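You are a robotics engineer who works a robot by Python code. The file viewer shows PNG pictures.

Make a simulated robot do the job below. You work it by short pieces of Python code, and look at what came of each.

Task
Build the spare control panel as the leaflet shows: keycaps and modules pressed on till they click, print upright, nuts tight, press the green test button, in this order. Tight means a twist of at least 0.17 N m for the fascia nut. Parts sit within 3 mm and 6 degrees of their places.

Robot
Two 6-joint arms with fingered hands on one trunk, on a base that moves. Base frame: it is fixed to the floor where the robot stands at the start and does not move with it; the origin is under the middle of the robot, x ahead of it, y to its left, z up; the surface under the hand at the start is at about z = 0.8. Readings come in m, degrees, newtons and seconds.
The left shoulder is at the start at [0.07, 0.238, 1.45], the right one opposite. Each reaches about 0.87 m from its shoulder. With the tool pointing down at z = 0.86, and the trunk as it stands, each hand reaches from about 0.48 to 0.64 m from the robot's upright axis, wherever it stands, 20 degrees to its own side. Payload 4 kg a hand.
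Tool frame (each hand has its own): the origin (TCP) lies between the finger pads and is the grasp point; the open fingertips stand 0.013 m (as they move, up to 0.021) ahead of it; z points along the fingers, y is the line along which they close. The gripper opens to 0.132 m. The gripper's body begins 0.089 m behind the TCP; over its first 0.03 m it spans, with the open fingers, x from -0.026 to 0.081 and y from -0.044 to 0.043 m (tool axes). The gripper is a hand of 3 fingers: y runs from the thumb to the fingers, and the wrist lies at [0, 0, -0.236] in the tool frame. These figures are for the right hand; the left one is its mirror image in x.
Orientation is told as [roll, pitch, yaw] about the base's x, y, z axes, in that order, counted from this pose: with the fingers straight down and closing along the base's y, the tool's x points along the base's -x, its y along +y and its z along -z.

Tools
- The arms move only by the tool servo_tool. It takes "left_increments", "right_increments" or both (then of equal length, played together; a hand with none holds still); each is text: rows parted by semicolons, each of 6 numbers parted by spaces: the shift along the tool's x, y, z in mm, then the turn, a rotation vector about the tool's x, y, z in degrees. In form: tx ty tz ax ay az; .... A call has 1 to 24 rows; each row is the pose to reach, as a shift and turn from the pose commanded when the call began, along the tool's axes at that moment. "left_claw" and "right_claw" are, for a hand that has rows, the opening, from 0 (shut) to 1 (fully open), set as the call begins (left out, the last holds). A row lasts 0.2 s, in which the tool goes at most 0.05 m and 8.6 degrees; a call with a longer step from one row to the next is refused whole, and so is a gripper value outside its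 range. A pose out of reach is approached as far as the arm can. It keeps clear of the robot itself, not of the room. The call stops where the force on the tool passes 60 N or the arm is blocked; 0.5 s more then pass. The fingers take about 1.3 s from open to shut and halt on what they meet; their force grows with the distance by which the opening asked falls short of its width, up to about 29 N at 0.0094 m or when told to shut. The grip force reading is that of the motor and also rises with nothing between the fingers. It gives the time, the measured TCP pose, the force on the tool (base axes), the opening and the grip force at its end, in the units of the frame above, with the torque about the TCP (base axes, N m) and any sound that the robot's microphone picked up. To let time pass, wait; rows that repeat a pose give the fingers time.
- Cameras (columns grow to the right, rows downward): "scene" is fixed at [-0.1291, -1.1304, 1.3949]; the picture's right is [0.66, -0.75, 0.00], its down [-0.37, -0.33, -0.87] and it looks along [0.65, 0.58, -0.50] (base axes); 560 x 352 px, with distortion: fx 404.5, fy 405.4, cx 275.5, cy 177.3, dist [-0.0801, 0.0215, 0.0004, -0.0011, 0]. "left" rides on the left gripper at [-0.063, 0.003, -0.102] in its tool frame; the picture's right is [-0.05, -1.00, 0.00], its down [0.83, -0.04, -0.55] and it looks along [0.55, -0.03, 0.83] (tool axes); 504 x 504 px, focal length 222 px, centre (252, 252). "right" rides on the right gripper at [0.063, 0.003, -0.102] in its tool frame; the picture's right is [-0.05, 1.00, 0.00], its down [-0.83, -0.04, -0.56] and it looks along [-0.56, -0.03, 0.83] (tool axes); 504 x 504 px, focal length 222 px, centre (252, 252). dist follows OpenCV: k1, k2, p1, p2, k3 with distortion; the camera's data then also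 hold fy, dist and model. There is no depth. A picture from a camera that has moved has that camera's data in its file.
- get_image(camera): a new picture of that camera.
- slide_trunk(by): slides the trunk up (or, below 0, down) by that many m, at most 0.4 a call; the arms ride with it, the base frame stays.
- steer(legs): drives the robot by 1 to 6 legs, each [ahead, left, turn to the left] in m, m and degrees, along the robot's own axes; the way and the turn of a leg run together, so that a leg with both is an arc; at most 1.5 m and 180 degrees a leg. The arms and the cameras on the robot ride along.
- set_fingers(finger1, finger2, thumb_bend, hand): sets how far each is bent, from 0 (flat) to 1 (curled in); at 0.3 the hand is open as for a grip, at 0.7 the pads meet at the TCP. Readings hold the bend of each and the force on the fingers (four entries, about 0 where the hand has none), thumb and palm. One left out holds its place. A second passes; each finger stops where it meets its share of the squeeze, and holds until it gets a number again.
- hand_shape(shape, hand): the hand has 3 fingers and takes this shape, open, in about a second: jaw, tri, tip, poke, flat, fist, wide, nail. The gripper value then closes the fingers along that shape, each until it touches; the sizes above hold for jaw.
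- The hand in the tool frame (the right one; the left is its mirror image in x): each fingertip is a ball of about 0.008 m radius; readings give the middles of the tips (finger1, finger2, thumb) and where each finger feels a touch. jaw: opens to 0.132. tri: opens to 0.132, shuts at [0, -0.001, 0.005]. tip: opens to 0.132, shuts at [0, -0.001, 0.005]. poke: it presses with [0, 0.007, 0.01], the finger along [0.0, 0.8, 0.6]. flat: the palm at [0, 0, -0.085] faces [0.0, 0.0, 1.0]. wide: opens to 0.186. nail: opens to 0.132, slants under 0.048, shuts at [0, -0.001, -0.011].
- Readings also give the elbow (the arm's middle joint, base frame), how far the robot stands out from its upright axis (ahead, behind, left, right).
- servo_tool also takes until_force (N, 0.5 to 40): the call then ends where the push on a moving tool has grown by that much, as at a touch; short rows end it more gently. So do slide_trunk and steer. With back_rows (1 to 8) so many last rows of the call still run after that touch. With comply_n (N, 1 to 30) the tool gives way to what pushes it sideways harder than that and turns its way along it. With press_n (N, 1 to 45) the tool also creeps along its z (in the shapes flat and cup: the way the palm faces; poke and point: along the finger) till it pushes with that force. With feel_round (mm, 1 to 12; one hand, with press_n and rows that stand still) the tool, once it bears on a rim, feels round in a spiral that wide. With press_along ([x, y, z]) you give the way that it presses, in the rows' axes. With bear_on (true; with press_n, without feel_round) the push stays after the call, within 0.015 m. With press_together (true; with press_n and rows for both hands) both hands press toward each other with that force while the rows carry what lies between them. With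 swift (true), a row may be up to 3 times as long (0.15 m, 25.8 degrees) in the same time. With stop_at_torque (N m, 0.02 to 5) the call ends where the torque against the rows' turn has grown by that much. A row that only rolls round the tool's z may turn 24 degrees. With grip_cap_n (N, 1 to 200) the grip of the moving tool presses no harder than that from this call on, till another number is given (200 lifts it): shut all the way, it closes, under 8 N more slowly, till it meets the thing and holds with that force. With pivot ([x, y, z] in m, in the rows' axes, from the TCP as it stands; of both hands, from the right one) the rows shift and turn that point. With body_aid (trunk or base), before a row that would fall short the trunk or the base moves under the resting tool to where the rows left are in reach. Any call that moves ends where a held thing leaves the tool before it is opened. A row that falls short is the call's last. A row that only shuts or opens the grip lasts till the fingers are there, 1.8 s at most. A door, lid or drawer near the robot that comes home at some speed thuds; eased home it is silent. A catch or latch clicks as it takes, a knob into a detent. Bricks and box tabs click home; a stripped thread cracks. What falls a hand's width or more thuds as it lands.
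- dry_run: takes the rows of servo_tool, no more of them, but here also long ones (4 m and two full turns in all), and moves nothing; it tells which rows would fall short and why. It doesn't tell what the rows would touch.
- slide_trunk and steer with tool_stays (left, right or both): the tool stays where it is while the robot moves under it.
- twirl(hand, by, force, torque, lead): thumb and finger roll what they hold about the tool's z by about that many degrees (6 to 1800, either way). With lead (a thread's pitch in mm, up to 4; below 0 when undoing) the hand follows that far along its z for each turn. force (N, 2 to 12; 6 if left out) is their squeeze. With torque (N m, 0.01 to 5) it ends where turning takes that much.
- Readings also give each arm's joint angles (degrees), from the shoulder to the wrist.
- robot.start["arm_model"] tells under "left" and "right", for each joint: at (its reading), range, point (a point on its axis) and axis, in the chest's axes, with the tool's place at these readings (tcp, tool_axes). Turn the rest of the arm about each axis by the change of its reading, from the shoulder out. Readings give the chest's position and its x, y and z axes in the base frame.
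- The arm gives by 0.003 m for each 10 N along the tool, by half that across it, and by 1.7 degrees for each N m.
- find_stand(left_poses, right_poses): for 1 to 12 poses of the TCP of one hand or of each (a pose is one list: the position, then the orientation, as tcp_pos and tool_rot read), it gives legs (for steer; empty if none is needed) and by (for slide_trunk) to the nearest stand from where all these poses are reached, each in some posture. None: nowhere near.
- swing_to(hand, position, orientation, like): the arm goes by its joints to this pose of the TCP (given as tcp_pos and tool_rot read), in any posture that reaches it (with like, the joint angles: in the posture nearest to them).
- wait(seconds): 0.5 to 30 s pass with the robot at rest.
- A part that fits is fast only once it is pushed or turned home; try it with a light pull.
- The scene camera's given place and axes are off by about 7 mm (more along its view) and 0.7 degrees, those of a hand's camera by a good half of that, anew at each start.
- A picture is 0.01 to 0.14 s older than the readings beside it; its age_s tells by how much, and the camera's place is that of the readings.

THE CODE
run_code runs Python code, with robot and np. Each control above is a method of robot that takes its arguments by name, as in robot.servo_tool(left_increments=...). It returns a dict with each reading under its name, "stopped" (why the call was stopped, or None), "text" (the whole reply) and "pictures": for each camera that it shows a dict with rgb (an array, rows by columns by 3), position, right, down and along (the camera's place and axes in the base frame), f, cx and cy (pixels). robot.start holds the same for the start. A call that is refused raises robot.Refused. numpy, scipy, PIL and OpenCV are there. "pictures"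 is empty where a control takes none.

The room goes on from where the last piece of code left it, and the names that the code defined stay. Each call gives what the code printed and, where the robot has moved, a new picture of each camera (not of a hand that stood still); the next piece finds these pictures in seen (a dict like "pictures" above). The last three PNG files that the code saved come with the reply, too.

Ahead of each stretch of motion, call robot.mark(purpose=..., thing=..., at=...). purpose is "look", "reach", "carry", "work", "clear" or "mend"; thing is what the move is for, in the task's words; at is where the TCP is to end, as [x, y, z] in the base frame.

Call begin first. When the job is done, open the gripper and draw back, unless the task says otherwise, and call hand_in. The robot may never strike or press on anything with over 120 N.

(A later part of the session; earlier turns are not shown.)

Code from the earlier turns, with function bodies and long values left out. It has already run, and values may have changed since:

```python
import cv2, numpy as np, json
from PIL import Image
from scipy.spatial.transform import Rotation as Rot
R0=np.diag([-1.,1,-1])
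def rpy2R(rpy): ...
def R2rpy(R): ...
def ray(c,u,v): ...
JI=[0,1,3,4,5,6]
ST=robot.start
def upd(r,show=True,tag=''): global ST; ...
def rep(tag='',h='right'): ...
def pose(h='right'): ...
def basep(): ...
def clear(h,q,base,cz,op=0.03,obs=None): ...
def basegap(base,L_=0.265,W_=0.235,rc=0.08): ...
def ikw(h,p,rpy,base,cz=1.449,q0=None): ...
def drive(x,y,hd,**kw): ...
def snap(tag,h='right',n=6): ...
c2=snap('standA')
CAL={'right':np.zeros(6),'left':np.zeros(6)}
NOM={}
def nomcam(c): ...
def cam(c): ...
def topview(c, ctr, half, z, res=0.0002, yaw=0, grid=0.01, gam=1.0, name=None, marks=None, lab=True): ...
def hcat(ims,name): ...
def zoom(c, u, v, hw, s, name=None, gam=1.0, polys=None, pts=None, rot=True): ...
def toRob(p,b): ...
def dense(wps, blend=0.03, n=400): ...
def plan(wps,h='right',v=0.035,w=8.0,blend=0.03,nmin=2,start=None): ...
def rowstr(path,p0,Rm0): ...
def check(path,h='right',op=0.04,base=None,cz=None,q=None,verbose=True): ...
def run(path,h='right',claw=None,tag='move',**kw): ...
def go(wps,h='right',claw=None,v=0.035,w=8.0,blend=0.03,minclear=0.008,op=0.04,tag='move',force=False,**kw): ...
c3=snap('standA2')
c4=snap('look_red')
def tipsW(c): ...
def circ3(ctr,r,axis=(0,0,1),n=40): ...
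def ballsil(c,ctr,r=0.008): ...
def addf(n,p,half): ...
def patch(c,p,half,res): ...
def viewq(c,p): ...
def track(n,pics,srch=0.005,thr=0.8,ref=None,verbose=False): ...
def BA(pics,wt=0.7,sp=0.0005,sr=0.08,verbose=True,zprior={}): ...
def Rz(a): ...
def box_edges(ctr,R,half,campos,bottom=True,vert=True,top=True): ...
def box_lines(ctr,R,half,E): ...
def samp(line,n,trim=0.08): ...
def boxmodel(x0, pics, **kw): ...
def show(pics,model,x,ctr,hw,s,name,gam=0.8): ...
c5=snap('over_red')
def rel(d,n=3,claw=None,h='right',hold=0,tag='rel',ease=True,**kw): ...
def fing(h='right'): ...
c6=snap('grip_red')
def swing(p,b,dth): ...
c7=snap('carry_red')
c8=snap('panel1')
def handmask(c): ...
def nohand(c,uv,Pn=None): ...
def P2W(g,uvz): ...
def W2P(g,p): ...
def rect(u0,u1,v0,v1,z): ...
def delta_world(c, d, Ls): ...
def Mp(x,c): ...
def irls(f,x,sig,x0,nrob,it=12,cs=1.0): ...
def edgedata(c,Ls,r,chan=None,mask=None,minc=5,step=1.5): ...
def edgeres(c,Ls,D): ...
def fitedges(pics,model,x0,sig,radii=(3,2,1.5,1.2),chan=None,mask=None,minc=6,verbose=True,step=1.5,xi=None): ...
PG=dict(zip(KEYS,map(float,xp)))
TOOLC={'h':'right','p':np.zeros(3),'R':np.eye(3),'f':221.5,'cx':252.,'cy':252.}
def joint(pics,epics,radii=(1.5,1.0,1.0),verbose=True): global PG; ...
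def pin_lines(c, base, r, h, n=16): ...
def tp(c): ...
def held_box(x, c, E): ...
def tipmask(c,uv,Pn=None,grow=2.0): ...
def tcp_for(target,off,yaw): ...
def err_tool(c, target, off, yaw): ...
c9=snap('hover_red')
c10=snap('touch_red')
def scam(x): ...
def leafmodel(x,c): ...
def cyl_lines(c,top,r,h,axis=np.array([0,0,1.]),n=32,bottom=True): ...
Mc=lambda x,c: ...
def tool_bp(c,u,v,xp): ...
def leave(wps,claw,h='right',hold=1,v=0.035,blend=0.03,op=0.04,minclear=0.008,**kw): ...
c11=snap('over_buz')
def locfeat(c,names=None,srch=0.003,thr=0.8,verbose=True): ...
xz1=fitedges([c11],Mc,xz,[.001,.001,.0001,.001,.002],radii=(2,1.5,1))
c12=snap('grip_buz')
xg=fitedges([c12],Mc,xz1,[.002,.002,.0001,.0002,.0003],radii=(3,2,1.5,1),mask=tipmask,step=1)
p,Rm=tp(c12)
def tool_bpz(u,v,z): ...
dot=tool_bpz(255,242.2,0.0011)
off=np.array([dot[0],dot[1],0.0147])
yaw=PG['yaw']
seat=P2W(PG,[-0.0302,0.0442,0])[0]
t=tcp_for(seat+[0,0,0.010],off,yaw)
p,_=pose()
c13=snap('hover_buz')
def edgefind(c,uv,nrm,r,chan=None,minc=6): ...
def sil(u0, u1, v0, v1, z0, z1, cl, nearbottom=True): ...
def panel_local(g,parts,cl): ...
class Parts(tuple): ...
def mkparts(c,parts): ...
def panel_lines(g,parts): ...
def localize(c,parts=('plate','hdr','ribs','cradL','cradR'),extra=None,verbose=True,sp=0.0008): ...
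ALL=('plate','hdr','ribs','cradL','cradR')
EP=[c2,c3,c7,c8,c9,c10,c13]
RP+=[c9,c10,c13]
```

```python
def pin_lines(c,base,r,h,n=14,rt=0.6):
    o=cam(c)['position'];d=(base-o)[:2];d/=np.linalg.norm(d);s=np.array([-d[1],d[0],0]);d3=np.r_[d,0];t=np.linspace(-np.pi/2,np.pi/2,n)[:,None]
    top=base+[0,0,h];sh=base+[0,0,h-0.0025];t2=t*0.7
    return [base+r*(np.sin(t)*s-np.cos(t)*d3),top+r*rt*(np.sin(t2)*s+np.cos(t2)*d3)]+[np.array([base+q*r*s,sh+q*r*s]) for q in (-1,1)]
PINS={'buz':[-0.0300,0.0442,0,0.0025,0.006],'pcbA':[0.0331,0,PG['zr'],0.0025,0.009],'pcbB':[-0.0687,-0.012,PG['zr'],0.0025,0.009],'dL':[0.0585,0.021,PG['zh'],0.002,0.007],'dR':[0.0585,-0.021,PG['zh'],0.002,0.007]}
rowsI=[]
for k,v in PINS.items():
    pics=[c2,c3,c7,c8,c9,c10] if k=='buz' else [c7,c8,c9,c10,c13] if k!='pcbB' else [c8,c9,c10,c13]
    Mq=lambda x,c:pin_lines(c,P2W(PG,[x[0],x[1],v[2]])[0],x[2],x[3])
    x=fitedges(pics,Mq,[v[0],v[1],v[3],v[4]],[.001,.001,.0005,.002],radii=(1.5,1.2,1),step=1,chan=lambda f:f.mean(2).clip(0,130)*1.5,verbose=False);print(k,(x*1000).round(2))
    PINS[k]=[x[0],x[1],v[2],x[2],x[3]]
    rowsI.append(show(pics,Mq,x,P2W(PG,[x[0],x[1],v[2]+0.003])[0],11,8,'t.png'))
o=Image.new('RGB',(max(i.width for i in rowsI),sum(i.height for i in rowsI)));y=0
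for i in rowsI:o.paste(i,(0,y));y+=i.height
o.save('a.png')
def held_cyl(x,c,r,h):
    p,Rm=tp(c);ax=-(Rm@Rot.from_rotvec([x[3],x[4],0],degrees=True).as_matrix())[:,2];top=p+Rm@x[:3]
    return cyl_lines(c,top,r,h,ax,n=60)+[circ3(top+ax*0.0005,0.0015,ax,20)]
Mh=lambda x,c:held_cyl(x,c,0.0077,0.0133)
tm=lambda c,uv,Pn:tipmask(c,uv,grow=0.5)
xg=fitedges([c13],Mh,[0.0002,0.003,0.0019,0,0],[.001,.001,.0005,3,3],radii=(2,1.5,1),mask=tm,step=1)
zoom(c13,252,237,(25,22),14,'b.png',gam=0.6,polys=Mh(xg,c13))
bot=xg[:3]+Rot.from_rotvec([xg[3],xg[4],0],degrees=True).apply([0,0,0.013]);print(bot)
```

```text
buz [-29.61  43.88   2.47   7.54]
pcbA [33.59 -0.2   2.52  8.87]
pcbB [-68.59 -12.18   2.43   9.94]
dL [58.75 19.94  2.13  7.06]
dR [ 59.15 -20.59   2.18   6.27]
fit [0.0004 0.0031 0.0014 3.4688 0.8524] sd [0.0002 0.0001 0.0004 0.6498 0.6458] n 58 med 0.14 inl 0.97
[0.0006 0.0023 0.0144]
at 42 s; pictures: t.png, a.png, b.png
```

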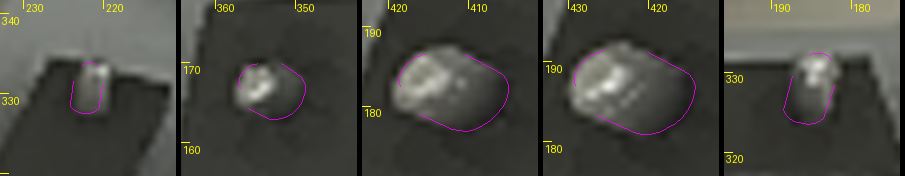

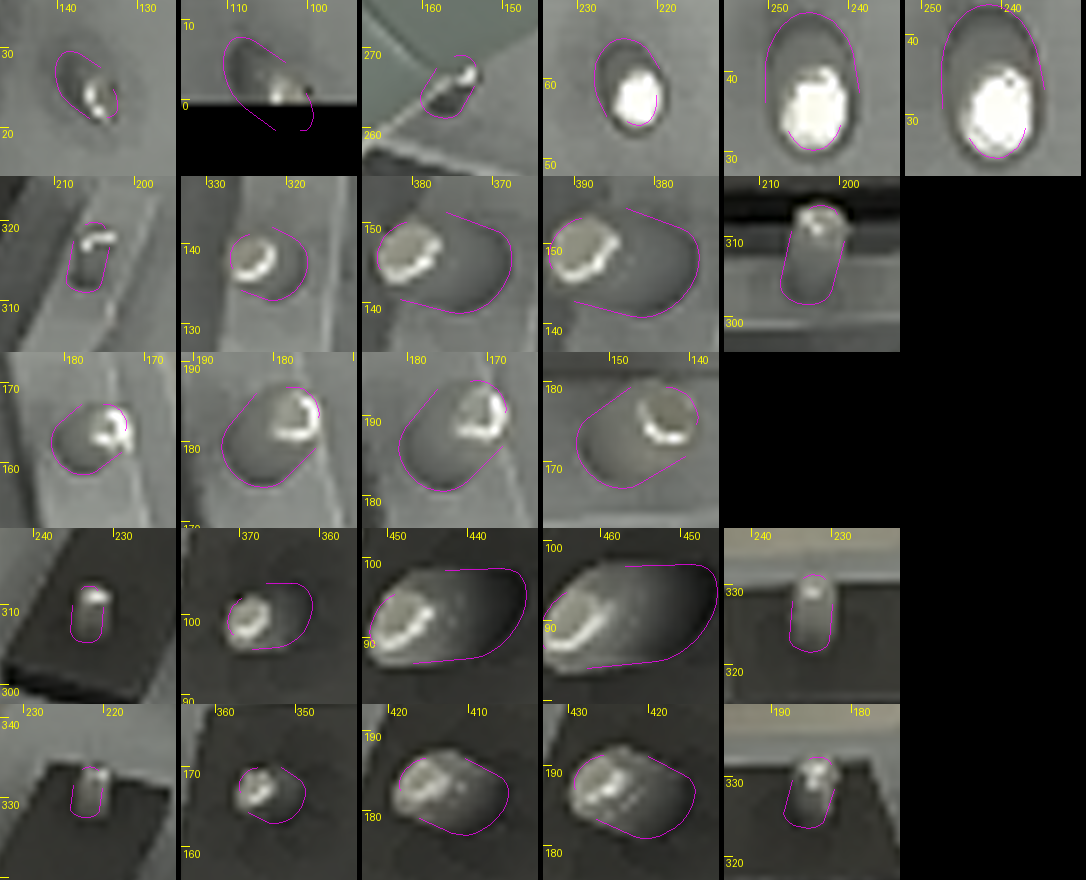

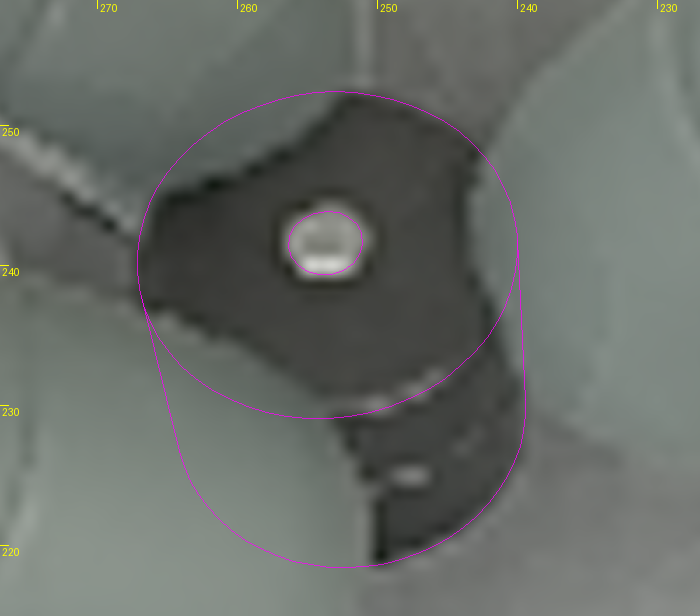

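```python
def goal_pose(target,off,yaw,tilt=(0,0,0)):
    Rt=rpy2R([0,0,yaw])@Rot.from_rotvec(tilt,degrees=True).as_matrix().T
    return np.array(target)-Rt@np.array(off),Rt
def err_tool(c,target,off,yaw,tilt=(0,0,0)):
    p,Rm=tp(c);pt,Rt=goal_pose(target,off,yaw,tilt)
    return np.r_[Rm.T@(pt-p)*1000,Rot.from_matrix(Rm.T@Rt).as_rotvec(degrees=True)]
def insert(c,target,off,yaw,tilt=(0,0,0),over=2.0,uf=5,step=2.0,first=None,h='right',**kw):
    p,Rm=tp(c);hb=(p+Rm@np.array(off))[2]-target[2];hb*=1000
    h0=hb if first is None else first
    hs=list(np.linspace(h0,-over,int(np.ceil((h0+over)/step))+1))
    rows=[err_tool(c,np.array(target)+[0,0,z/1000],off,yaw,tilt) for z in hs]
    print('height',round(hb,1),'first row',rows[0].round(2))
    r=getattr(robot,'servo_tool')(**{h+'_increments':';'.join(' '.join('%.2f'%z for z in x) for x in rows)},until_force=uf,**kw);upd(r,False);rep('insert',h);fing(h);return r
def rep(tag='',h='right'):
    r=ST;keys=set(robot.start.keys())
    extra={k:v for k,v in r.items() if k not in keys and not k.startswith('stopped in') and 'joints allow' not in k and not k.startswith('left_' if h=='right' else 'right_')}
    print(tag,'t',r['t'],'p',r[h+'_tcp_pos'],'rot',r[h+'_tool_rot'],'F',r[h+'_ft_force'],'T',r[h+'_wrist_torque'],'w',r[h+'_grip_width'],'g',r[h+'_finger_force'],'stop',(r['stopped'] or '')[:75],extra if extra else '')
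off=bot.copy();tilt=(3.0,0.5,0);seat=P2W(PG,[-0.0298,0.0440,0])[0];yaw=PG['yaw']
robot.mark(purpose='work',thing='buzzer',at=[round(float(x),3) for x in goal_pose(seat,off,yaw,tilt)[0]])
r=insert(c13,seat,off,yaw,tilt,over=2.5,uf=6)
c14=snap('touch_buz');c14['held']=c13['held'];localize(c14,ALL+('red',));
xg2=fitedges([c14],Mh,[0.0004,0.003,0.0014,2,0],[.001,.001,.0007,3,3],radii=(2,1.5,1),mask=tm,step=1)
p,Rm=tp(c14);print('top in panel',W2P(PG,p+Rm@xg2[:3])*1000)
zoom(c14,252,237,(45,30),10,'b.png',gam=0.6,polys=Mh(xg2,c14))
```

```text
height 8.6 first row [-1.56  2.06  0.14 -3.49 -0.51  0.07]
insert t 43.3 p [0.3189, -0.7384, 0.8285] rot [2.9, -0.6, -4.2] F [-0.9, -0.3, 2.3] T [0.02, 0.02, -0.02] w 0.0069 g 6.9 stop  {'right_touch': [[0.0063, 0.008, 0.0053], [-0.0073, 0.0064, 0.0051], [-0.0003, -0.0045, 0.0038]], 'heard': 'snap'}
tips [[0.0117, 0.0101, 0.0048], [-0.0124, 0.0086, 0.0051], [0.0005, -0.0112, 0.0028]] bend [0.69, 0.7, 0.68] ff [5.5, 4.6, 0.0, 0.1, 6.6, 0.1]
loc dp [ 0.66  1.28 -0.18] [ 0.06  0.09 -0.03] n 593 med 0.16
fit [0.0003 0.0033 0.0012 1.9845 1.2377] sd [0.0003 0.0001 0.0005 0.6563 0.6689] n 58 med 0.15 inl 0.91
top in panel [[-29.4119  43.995   14.131 ]]
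at 43 s; pictures: scene, right, b.png
```

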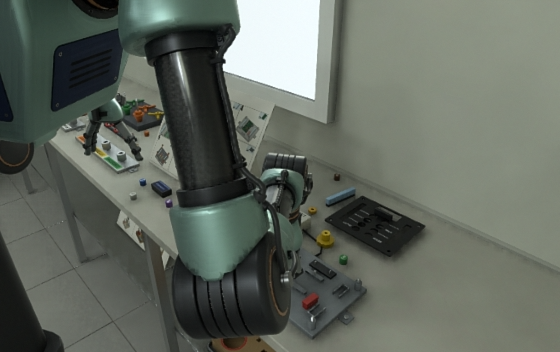

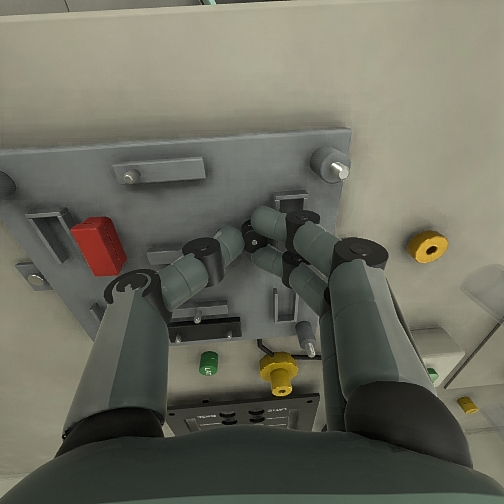

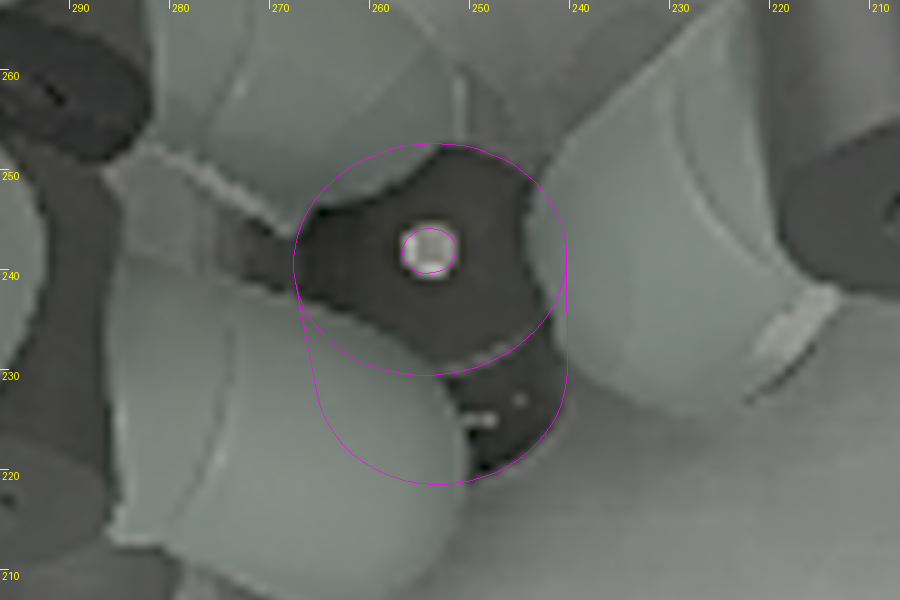

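```python
r=rel([0,0,2.5],n=2,until_force=5,tag='press',hold=1);print(r['text'].split('\n')[0])
r=rel([0,0,-5.5],n=3,until_force=9,tag='pull',ease=False,hold=1);fing()
c15=snap('pull_buz');c15['held']=c13['held'];localize(c15,ALL+('red',));
xg2=fitedges([c15],Mh,[0.0004,0.003,0.0014,2,0],[.001,.001,.001,3,3],radii=(2,1.5,1),mask=tm,step=1)
p,Rm=tp(c15);print('top in panel',W2P(PG,p+Rm@xg2[:3])*1000)
```

```text
press t 44.5 p [0.3186, -0.7383, 0.828] rot [2.9, -0.6, -4.2] F [-0.4, 0.5, 1.1] T [0.01, -0.04, -0.02] w 0.007 g 7.9 stop stopped in row 3 (right hand): the force on the tool changed by as much as  {'right_touch': [[0.0062, 0.0064, 0.0053], [-0.0072, 0.0059, 0.0046], [0.0001, -0.0049, 0.0031]]}
t: 44.5
pull t 45.8 p [0.3195, -0.738, 0.8322] rot [2.9, -0.6, -4.2] F [0.4, -0.2, -2.3] T [-0.01, 0.0, -0.02] w 0.006 g 4.4 stop  {'right_touch': [[0.0058, 0.007, 0.0066], [-0.0074, 0.0071, 0.0099], [-0.0011, -0.0044, 0.0073]]}
tips [[0.0129, 0.0093, 0.0048], [-0.0124, 0.0086, 0.0051], [0.0005, -0.0112, 0.0028]] bend [0.69, 0.7, 0.68] ff [2.4, 4.1, 0.0, 0.0, 3.2, 0.0]
loc dp [-0.46  0.86  0.39] [ 0.03  0.1  -0.02] n 590 med 0.17
fit [ 0.0004  0.0022  0.001  -1.3639 10.3826] sd [0.0004 0.0001 0.0007 0.8468 0.9665] n 45 med 0.53 inl 0.62
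top in panel [[-29.9498  42.8175  18.4719]]
at 46 s; pictures: scene, right
```

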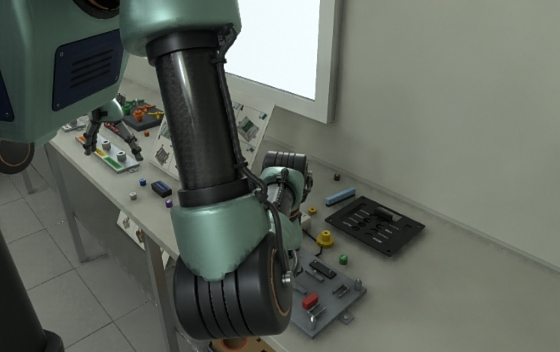

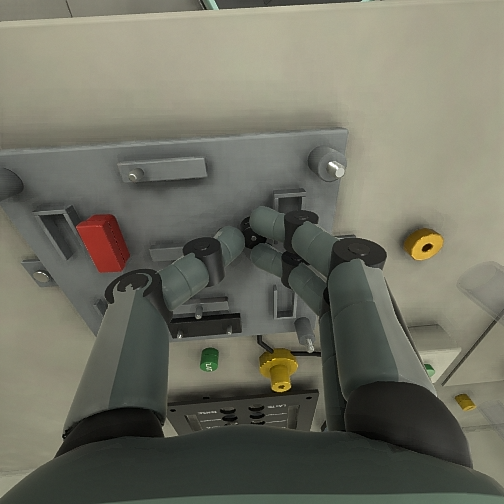

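```python
zoom(c15,252,237,(45,30),8,'b.png',gam=0.6,polys=[circ3(P2W(PG,[-0.0298,0.044,0.0133])[0],0.0077)])
robot.mark(purpose='clear',thing='buzzer',at=[0.319,-0.738,0.87])
r=rel([0,0,-1],n=1,claw=0.13,tag='open')
robot.mark(purpose='reach',thing='light bar',at=[0.668,-0.653,0.823])
p,_=pose()
r=go([[p[0],p[1],0.882,0,0,-4],[0.645,-0.655,0.885,0,0,-12.6]],claw=0.22)
r=robot.steer(legs=[[0,0,22]],tool_stays='right');upd(r,tag='turn');print(r['robot x, y, heading'],r['right_joint angles'])
r=go([[0.668,-0.6534,0.852,0,0,-12.6]],v=0.025)
c16=snap('over_bar');s4=snap('s','scene');locfeat(c16)
x0=[0.6681,-0.6534,0.8234,-12.6,0.100,0.0126,0.021];Mb=boxmodel(x0,[c4,c5,c11,c16],bottom=False,vert=False)
xb=fitedges([c4,c5,c11,c16],Mb,x0,[.002,.002,.002,2,.002,.001,.0001],mask=nohand)
xb1=fitedges([c16],Mb,xb,[.002,.002,.0001,2,.0003,.001,.0001],mask=nohand)
p,Rm=tp(c16);print('in tool',Rm.T@(xb1[:3]-p),R2rpy(Rm))
zoom(c16,252,220,(110,110),4,'a.png',polys=Mb(xb1,c16))
```

```text
open t 46.7 p [0.3185, -0.738, 0.8337] rot [2.9, -0.6, -4.2] F [-0.2, -0.3, -0.4] T [0.02, -0.04, 0.05] w 0.0173 g 0.0 stop  
rows 12 ik err 0.1 [] joint margin 15 clear (0.121, 'wrist', 9) q end [ 41.  13.  41.   9. -83. -61.]
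move t 49.7 p [0.6459, -0.656, 0.8843] rot [0.3, 0.1, -12.3] F [0.8, 0.7, 0.1] T [-0.01, 0.03, 0.01] w 0.0291 g 0.0 stop  
turn t 53.4 p [0.646, -0.6527, 0.8844] rot [0.0, 0.3, -12.3] F [-0.5, -0.7, -0.4] T [0.01, -0.01, -0.01] w 0.0291 g 0.0 stop  
[-0.0588, -0.5931, 48.1] [7.1, 45.5, 0.0, 70.2, 45.7, -83.2, -44.0]
rows 3 ik err 0.0 [] joint margin 33 clear (0.124, 'wrist', 0) q end [ 17.  40.  53.  39. -78. -52.]
move t 54.6 p [0.6683, -0.654, 0.8531] rot [0.2, -0.1, -12.8] F [0.8, 0.1, -1.0] T [-0.02, 0.0, 0.03] w 0.0291 g 0.0 stop  
no features
fit [  0.6676  -0.6532   0.8244 -12.6639   0.1002   0.0118   0.021 ] sd [0.0001 0.     0.0001 0.0466 0.0001 0.     0.0001] n 493 med 0.23 inl 0.89
fit [  0.668   -0.6535   0.8245 -12.7323   0.101    0.0119   0.021 ] sd [0.0001 0.     0.0001 0.0602 0.0002 0.0001 0.0001] n 144 med 0.11 inl 0.95
in tool [0.0004 0.0003 0.0286] [  0.2  -0.1 -12.8]
at 55 s; pictures: scene, right, left, b.png, a.png
```

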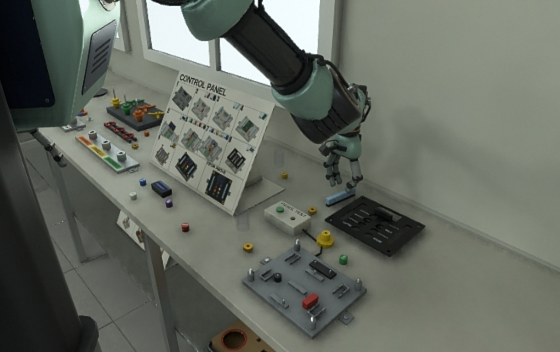

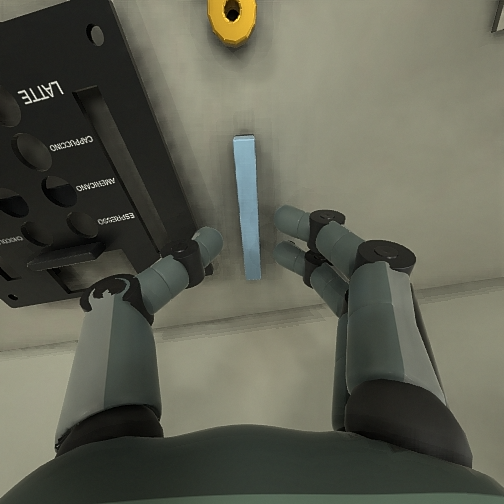

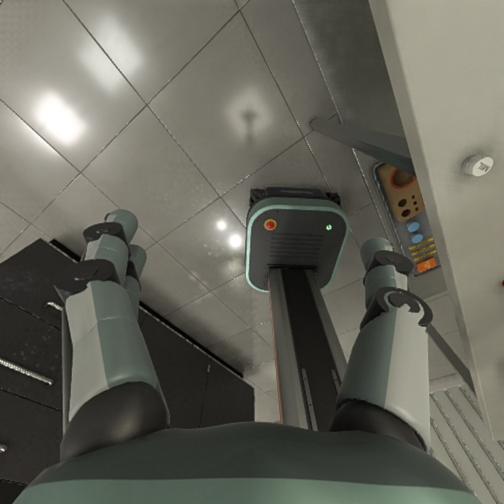

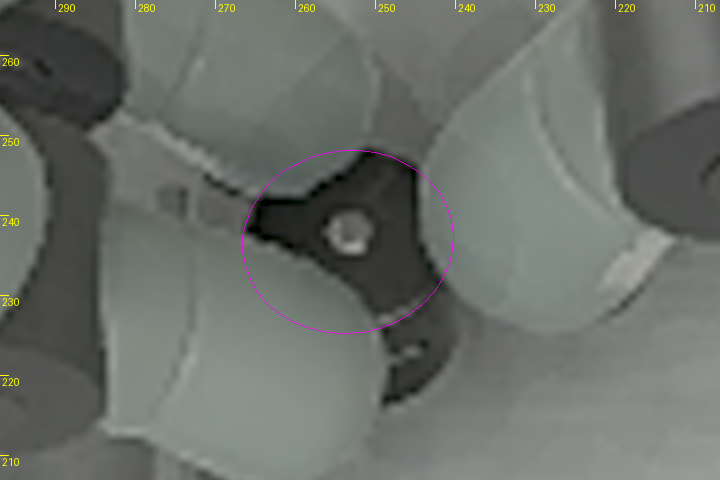

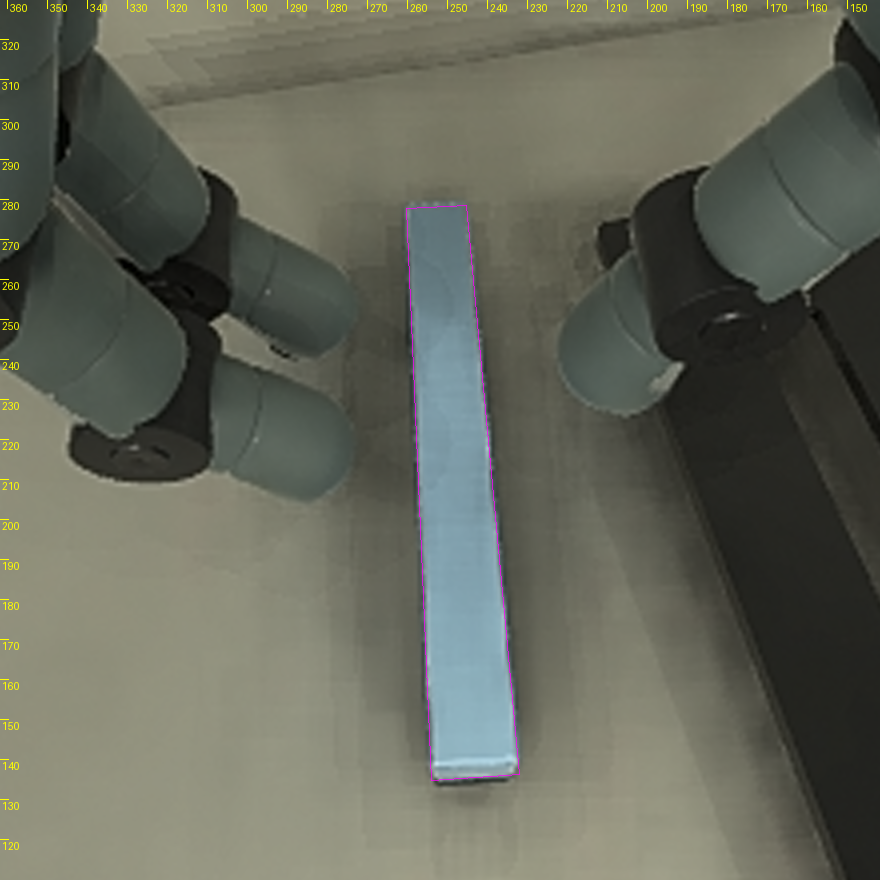

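```python
r=rel([-0.4,0.3,30.3],n=4,until_force=4)
r=rel([0,0,0],n=1,claw=0.03,tag='close');fing()
c17=snap('grip_bar')
def held_sil(x,c,cl=None):
    # x: top centre in tool (3), turns (3), length along tool x, width, height
    p,Rm=tp(c);Rl=Rot.from_rotvec(x[3:6],degrees=True).as_matrix()@R0;o=p+Rm@x[:3];A=Rm@Rl
    if cl is None: return A.T@(cam(c)['position']-o)
    return [o+l@A.T for l in sil(-x[6]/2,x[6]/2,-x[7]/2,x[7]/2,-x[8],0,cl)]
def worldsil(x,c):
    A=Rz(x[3]);o=np.array(x[:3]);cl=Rz(xb[3]).T@(cam(c)['position']-xb[:3]);return [o+l@A.T for l in sil(-x[4]/2,x[4]/2,-x[5]/2,x[5]/2,-x[6],0,cl)]
locfeat(c6);xb2=fitedges([c4,c5,c11,c16],worldsil,[0.6685,-0.6534,0.824,-12.7,0.100,0.012,0.022],[.002,.002,.002,2,.002,.001,.002],mask=nohand)
x0=np.array([0,0,c17['p'][2]-xb2[2],0,0,0,0.100,0.012,0.022]);cl=held_sil(x0,c17);Mhb=lambda x,c:held_sil(x,c,cl)
xh=fitedges([c17],Mhb,x0,[.002,.002,.001,1,1,3,.0002,.0003,.0003],mask=tipmask,step=1)
zoom(c17,252,225,(60,100),5,'a.png',polys=Mhb(xh,c17))
```

```text
rel t 56.9 p [0.6682, -0.6523, 0.8219] rot [0.1, -0.1, -12.8] F [0.3, -0.8, 0.3] T [-0.04, 0.0, -0.01] w 0.0291 g 0.0 stop  
close t 58.5 p [0.6684, -0.6522, 0.8218] rot [0.2, -0.1, -12.8] F [-0.6, -0.7, 0.7] T [0.02, -0.01, -0.01] w 0.0098 g 18.3 stop  {'right_mean force': [-0.11, 0.09, 0.16], 'right_touch': [[0.0119, 0.0054, 0.0034], [-0.011, 0.0049, 0.0054], [0.0003, -0.0061, 0.0032]]}
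tips [[0.012, 0.0103, 0.0053], [-0.0117, 0.0112, 0.0056], [-0.0011, -0.0119, 0.003]] bend [0.68, 0.69, 0.67] ff [8.2, 8.2, 0.1, 0.0, 16.6, 0.1]
locfeat ['buz', 'capBr'] [ 0.27 -0.84  0.06] [-0.    0.    0.01] [ 0.   0.6 -0.5  0.1]
fit [  0.6687  -0.6536   0.8244 -12.6735   0.0981   0.0116   0.0232] sd [0.0001 0.     0.0001 0.0477 0.0002 0.0001 0.0001] n 483 med 0.22 inl 0.89
fit [-0.0003 -0.0005 -0.003   0.2184 -0.0883  0.6088  0.1     0.0119  0.022 ] sd [0.0002 0.     0.0004 0.8629 0.591  0.0558 0.0002 0.0001 0.0003] n 125 med 0.1 inl 0.99
at 59 s; pictures: scene, right, a.png
```

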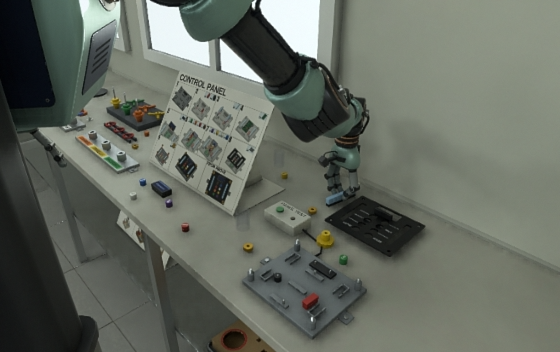

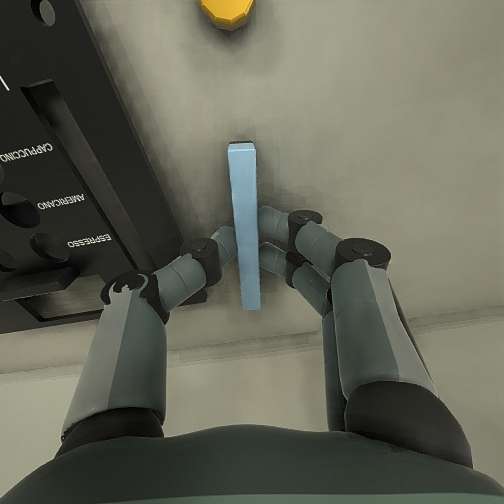

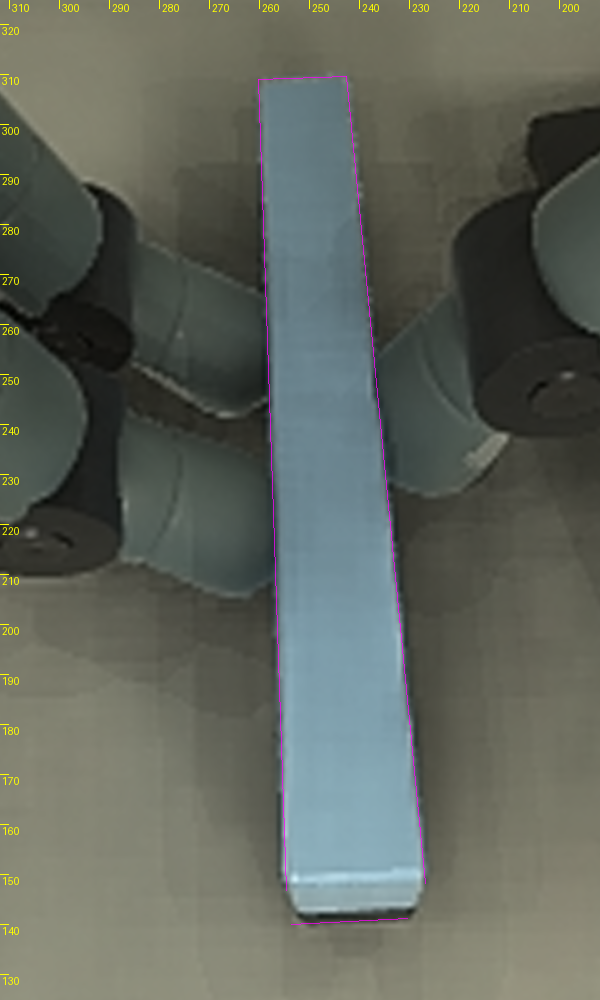

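```python
off=xh[:3]+np.array([0,0,0.0225]);tilt=(0,0,0.6);seat=P2W(PG,[0,PG['cv'],0])[0];yaw=PG['yaw']
t,Rt=goal_pose(seat+[0,0,0.011],off,yaw,tilt);rp=R2rpy(Rt);print(t,rp)
p,_=pose()
path=plan([[p[0],p[1],0.882,0,0,-12.8],[t[0],t[1],0.882,*rp],[*t,*rp]]);check(path)
print(robot.dry_run(right_increments=rowstr(path,*pose()))['text'])
b,cz=basep()
for hd in (48,42,36,30):
    print(hd,[ (lambda q,e:(q[JI].round().tolist(),round(e)))(*ikw('right',[t[0],t[1],z],rp,(b[0],b[1],hd),cz)) for z in (0.882,0.83)])
```

```text
[ 0.3502 -0.7137  0.8437] [ 0.      0.     -3.7378]
rows 13 ik err 0.1 [] joint margin 11 clear (0.119, 'wrist', 3) q end [-49.  51. 120.  34. -63. -13.]
every row is in reach
right fingertips at the last pose, as now bent (base frame): [[0.339, -0.705, 0.839], [0.363, -0.706, 0.839], [0.35, -0.728, 0.841]]
48 [([-57.0, 70.0, 127.0, 38.0, -56.0, 4.0], 0), ([-47.0, 46.0, 117.0, 33.0, -64.0, -17.0], 0)]
42 [([-42.0, 50.0, 125.0, 36.0, -74.0, -17.0], 0), ([-38.0, 36.0, 116.0, 29.0, -74.0, -29.0], 0)]
36 [([-31.0, 35.0, 123.0, 30.0, -87.0, -32.0], 0), ([-29.0, 27.0, 113.0, 23.0, -82.0, -40.0], 0)]
30 [([-23.0, 22.0, 120.0, 21.0, -96.0, -45.0], 0), ([-22.0, 18.0, 111.0, 16.0, -88.0, -50.0], 0)]
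at 59 s; pictures: scene
```

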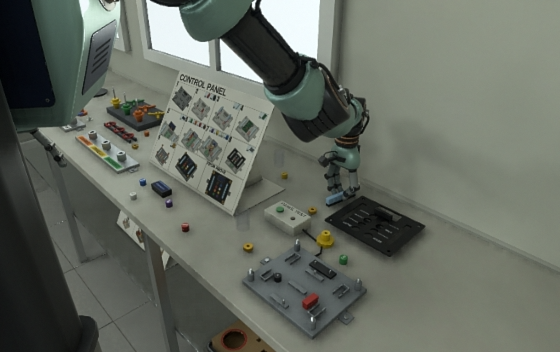

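```python
robot.mark(purpose='carry',thing='light bar',at=[0.350,-0.714,0.833])
r=run(path);fing()
c18=snap('hover_bar');c18['held']=[(222,135),(260,135),(265,315),(238,315)];localize(c18,ALL+('red',))
xh=fitedges([c18],Mhb,x0,[.002,.002,.001,1,1,3,.0002,.0003,.0003],mask=tipmask,step=1)
off=xh[:3]+Rot.from_rotvec(xh[3:6],degrees=True).apply([0,0,0.022]);tilt=(0,0,xh[5]);print(off,err_tool(c18,seat,off,yaw,tilt).round(2))
zoom(c18,225,230,(130,115),4.5,'a.png',polys=Mhb(xh,c18)+panel_lines(PG,c18['parts']))
```

```text
move t 61.6 p [0.3511, -0.7141, 0.8441] rot [-0.1, 0.1, -3.4] F [0.5, 0.7, -0.3] T [0.0, 0.03, -0.02] w 0.0086 g 15.5 stop  {'right_touch': [[0.0122, 0.0049, 0.0051], [-0.01, 0.0048, 0.005], [-0.0001, -0.0068, 0.0037]]}
tips [[0.012, 0.0103, 0.0053], [-0.0123, 0.0095, 0.0049], [0.0001, -0.0125, 0.003]] bend [0.68, 0.69, 0.67] ff [6.7, 7.6, 0.0, 0.1, 14.3, 0.1]
loc dp [-0.16 -0.32  0.21] [-0.17 -0.    0.08] n 562 med 0.21
fit [ 0.0014 -0.0008 -0.0049  0.7427  0.1155  0.8595  0.1001  0.0117  0.022 ] sd [0.0002 0.     0.0004 0.8605 0.5926 0.0555 0.0002 0.0001 0.0003] n 126 med 0.11 inl 1.0
[ 0.0015 -0.0011  0.017 ] [-0.98  1.3  14.06 -0.27 -0.09  0.16]
at 62 s; pictures: scene, right, a.png
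```

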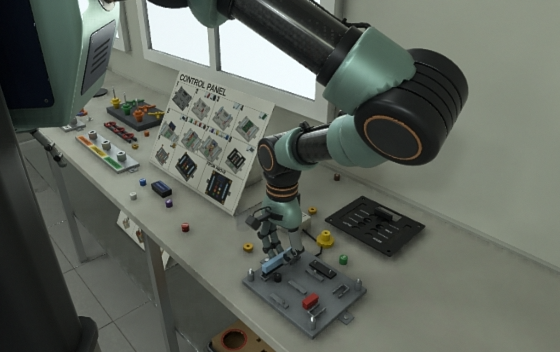

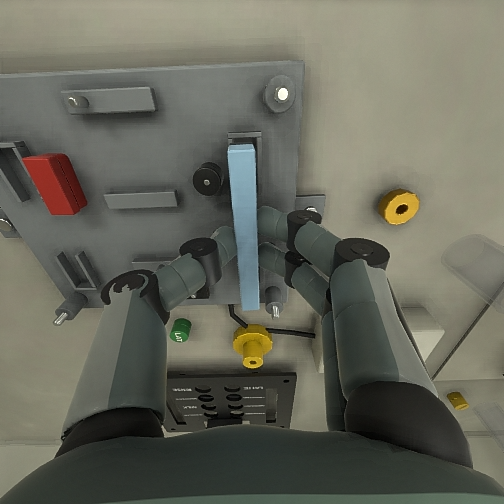

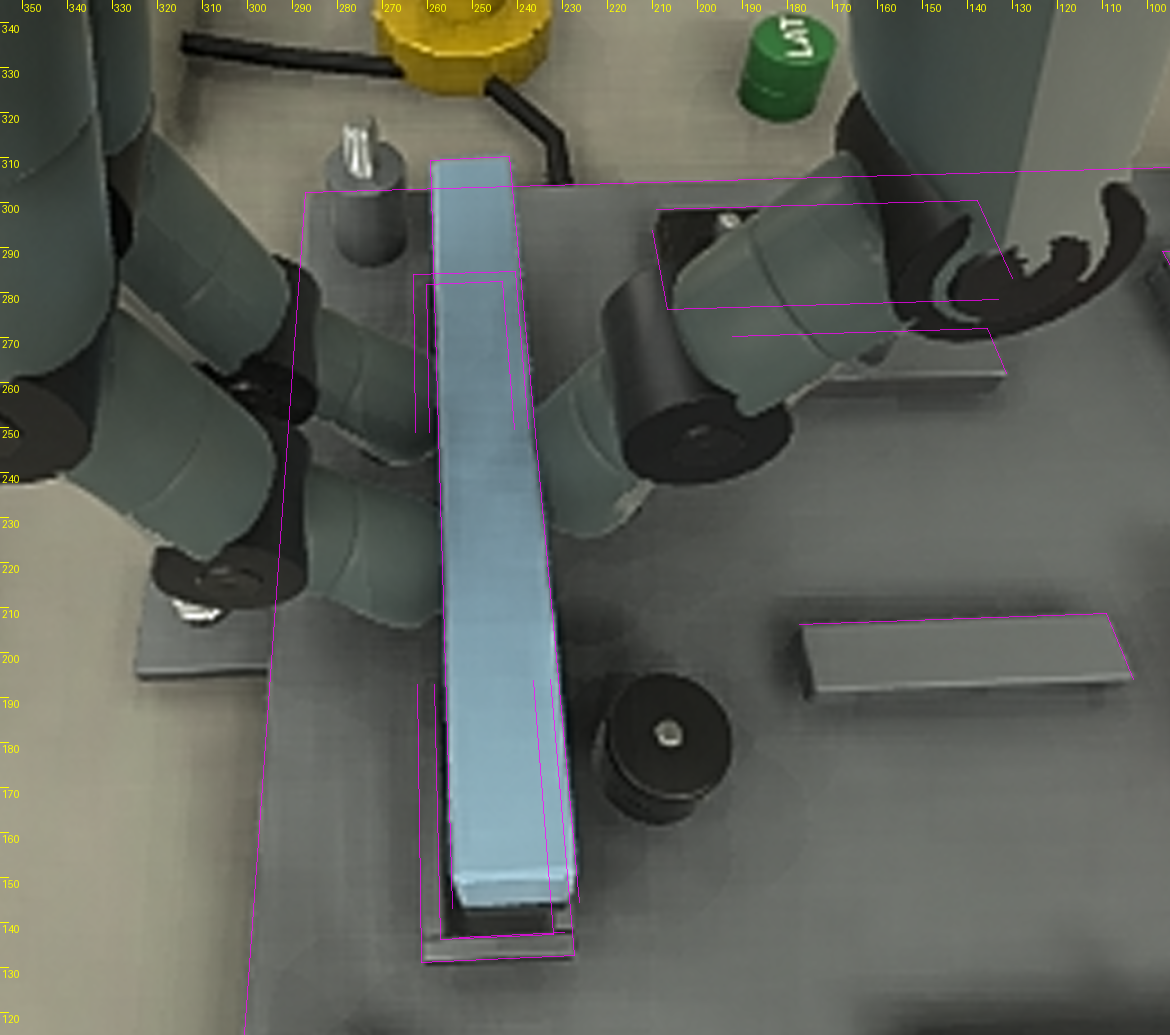

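```python
def prof(c,a,b,n=40,w=6):
    a=np.array(a,float);b=np.array(b,float);t=np.linspace(0,1,n)[:,None];d=(b-a)/np.linalg.norm(b-a);s=np.array([-d[1],d[0]]);acc=0
    for o in np.linspace(-w,w,9):
        Q=(a*(1-t)+b*t+o*s).astype(np.float32);acc=acc+cv2.remap(c['rgbf'],Q[:,:1],Q[:,1:],cv2.INTER_LINEAR)[:,0]/9
    return (a*(1-t)+b*t),acc
for c in (c17,c18):
    q,v=prof(c,(241.5,136),(241.5,154),19);print([(int(a[1]),int(b[2])) for a,b in zip(q,v)])
    q,v=prof(c,(251,306),(251,314),9,4);print([(int(a[1]),int(b[2]-b[0])) for a,b in zip(q,v)])
for z in (-0.004,-0.003,-0.002):
    print(z,tool_bpz(241.5,149.2,z)*1000,tool_bpz(251,309.7,z)*1000,tool_bpz(241.5,140.2,z+0.0225)*1000,tool_bpz(241.5,142.4,z+0.016)*1000)
```

```text
[(136, 99), (136, 95), (138, 98), (139, 97), (140, 99), (141, 52), (142, 49), (143, 151), (144, 175), (145, 172), (146, 175), (147, 179), (148, 178), (149, 212), (150, 220), (151, 183), (152, 187), (153, 187), (154, 187)]
[(306, 27), (307, 26), (308, 22), (309, 9), (310, -5), (311, -14), (312, -16), (313, -16), (314, -17)]
[(136, 100), (136, 66), (138, 42), (139, 44), (140, 44), (141, 43), (142, 58), (143, 56), (144, 118), (145, 180), (146, 174), (147, 176), (148, 174), (149, 174), (150, 217), (151, 211), (152, 191), (153, 189), (154, 190)]
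[(306, 40), (307, 40), (308, 37), (309, 24), (310, 1), (311, -16), (312, -22), (313, -23), (314, -22)]
-0.004 [49.1473  0.3029 -4.    ] [-49.6367  -1.2479  -4.    ] [49.8931 -0.2982 18.5   ] [49.7134 -0.1217 12.    ]
-0.003 [48.9951  0.2613 -3.    ] [-50.757   -1.3047  -3.    ] [49.7744 -0.3371 19.5   ] [49.5866 -0.1612 13.    ]
-0.002 [48.8429  0.2197 -2.    ] [-51.8773  -1.3615  -2.    ] [49.6557 -0.376  20.5   ] [49.4599 -0.2008 14.    ]
at 62 s; pictures: none, as the robot has not moved
```

```python
off=np.array([-0.0012,-0.0010,0.0193]);tilt=(0,0,0.85)
robot.mark(purpose='work',thing='light bar',at=[0.350,-0.714,0.833])
r=insert(c18,seat,off,yaw,tilt,over=3.5,uf=7,first=10)
c19=snap('touch_bar');c19['held']=c18['held'];localize(c19,ALL+('red',));print(err_tool(c19,seat,off,yaw,tilt).round(2))
def barpoly(v,z=0.0225): return [P2W(PG,[[-.05,v-.006,z],[.05,v-.006,z],[.05,v+.006,z],[-.05,v+.006,z],[-.05,v-.006,z]])]
zoom(c19,245,230,(60,100),5,'a.png',polys=barpoly(PG['cv']))
```

```text
height 11.8 first row [ 1.7   1.19  1.81 -0.27 -0.09  0.17]
insert t 63.3 p [0.3489, -0.7156, 0.8401] rot [0.0, -0.1, -3.5] F [0.0, -0.2, 0.5] T [0.02, 0.01, -0.01] w 0.0094 g 15.9 stop stopped in row 6 (right hand): the force on the tool changed by as much as  {'right_touch': [[0.0125, 0.0047, 0.004], [-0.0113, 0.0053, 0.004], [0.001, -0.0077, 0.0043]]}
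tips [[0.012, 0.0103, 0.0053], [-0.0123, 0.0095, 0.0049], [0.0001, -0.0125, 0.003]] bend [0.69, 0.69, 0.67] ff [7.4, 8.1, 0.1, 0.0, 15.7, 0.0]
loc dp [ 0.75  1.03 -0.77] [-0.04  0.02 -0.11] n 579 med 0.25
[ 0.43  1.41  6.84 -0.04  0.08 -0.12]
at 63 s; pictures: scene, right, a.png
```

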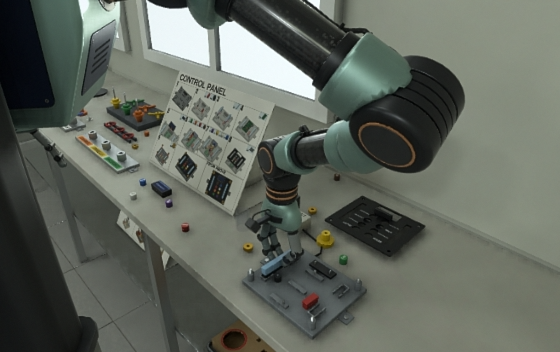

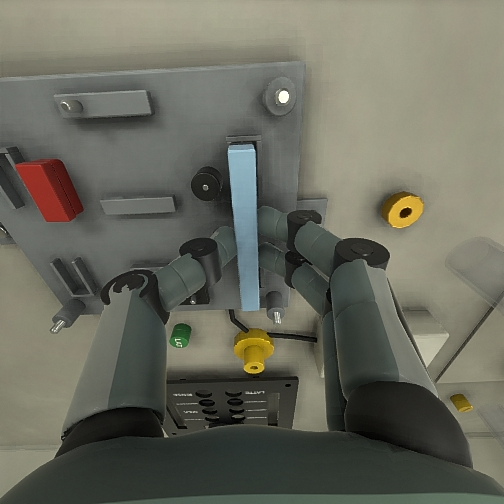

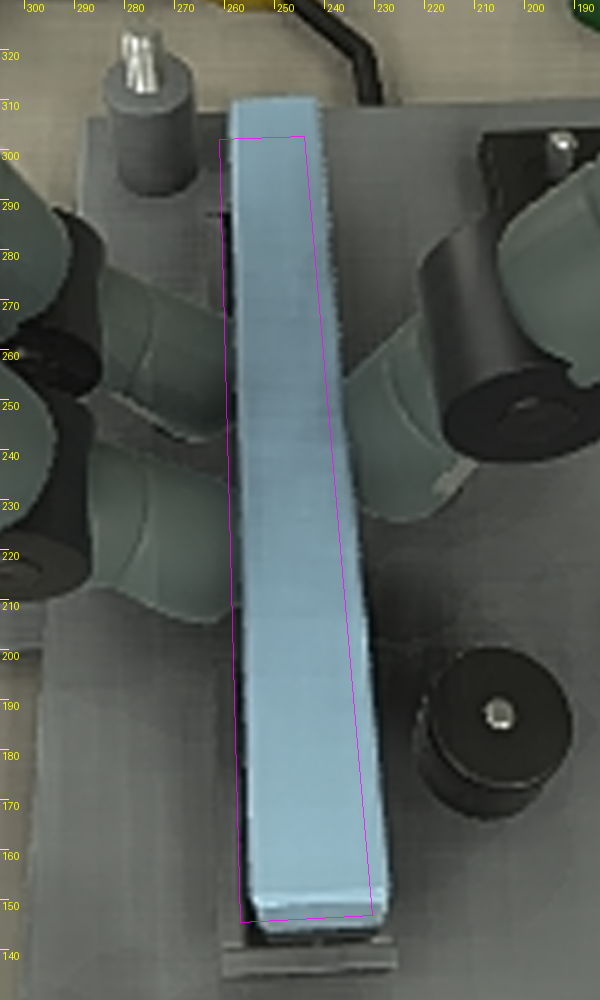

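```python
rows=['0.4 %.2f 0 0 0 -0.1'%y for y in (0.6,1.1,1.5,1.8,2.0,2.2,2.2,2.2,2.2,2.0)]
r=robot.servo_tool(right_increments=';'.join(rows),press_n=4);upd(r);fing()
c19=snap('touch_bar2');c19['held']=c18['held'];localize(c19,ALL+('red',));print(err_tool(c19,seat,off,yaw,tilt).round(2))
zoom(c19,245,230,(60,100),5,'a.png',polys=barpoly(PG['cv']))
```

```text
t 65.4 p [0.348, -0.7139, 0.839] rot [-0.2, 0.0, -3.5] F [2.5, -1.2, 3.8] T [-0.04, 0.0, 0.02] w 0.0095 g 17.1 stop  {'right_touch': [[0.0119, 0.0053, 0.0042], [-0.0108, 0.0059, 0.0043], [0.0003, -0.0068, 0.0035]]}
tips [[0.012, 0.0103, 0.0053], [-0.0123, 0.0095, 0.0049], [0.0001, -0.0125, 0.003]] bend [0.69, 0.69, 0.67] ff [6.9, 8.3, 0.0, 0.0, 16.7, 0.0]
loc dp [ 1.48  0.56 -0.22] [-0.02 -0.11 -0.09] n 553 med 0.23
[ 0.19  0.21  6.28 -0.21  0.11 -0.1 ]
at 65 s; pictures: scene, a.png
```

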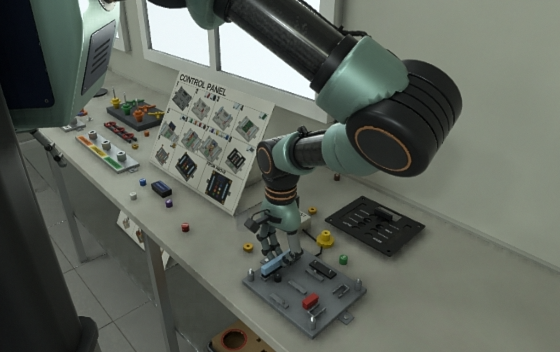

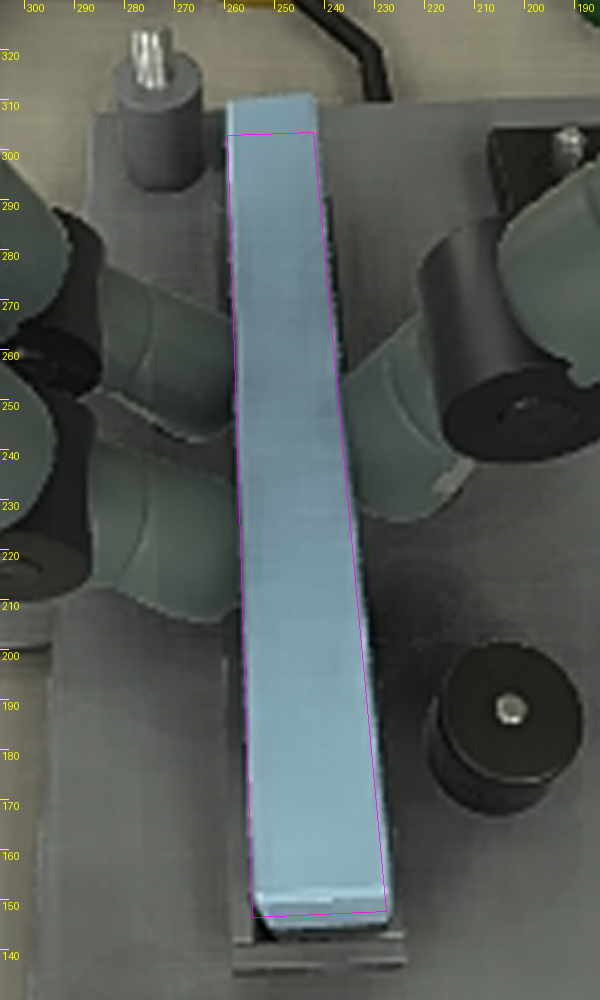

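```python
rows=['%.2f -0.2 0 0 0 0'%x for x in (-0.3,-0.5,-0.6,-0.6,-0.6,-0.6,-0.6,-0.6)]
r=robot.servo_tool(right_increments=';'.join(rows),press_n=10);upd(r);fing()
c19=snap('touch_bar3');c19['held']=c18['held'];localize(c19,ALL+('red',));print(err_tool(c19,seat,off,yaw,tilt).round(2))
zoom(c19,245,230,(60,100),5,'a.png',polys=barpoly(PG['cv']))
```

```text
t 67.2 p [0.3493, -0.7131, 0.8378] rot [-0.2, 0.0, -3.5] F [0.6, 0.7, 8.6] T [-0.09, 0.01, 0.0] w 0.0093 g 16.8 stop  {'right_mean force': [0.35, -0.08, 9.2], 'right_touch': [[0.0116, 0.0051, 0.0034], [-0.011, 0.0055, 0.0048], [-0.0003, -0.0061, 0.0041]]}
tips [[0.0121, 0.0123, 0.0046], [-0.0121, 0.0107, 0.0046], [-0.0004, -0.0122, 0.0026]] bend [0.68, 0.68, 0.67] ff [8.5, 8.8, 0.0, 0.0, 19.2, 0.0]
loc dp [ 0.43  0.96 -0.53] [-0.03 -0.1  -0.13] n 555 med 0.24
[ 0.36 -1.01  4.78 -0.22  0.1  -0.14]
at 67 s; pictures: scene, a.png
```

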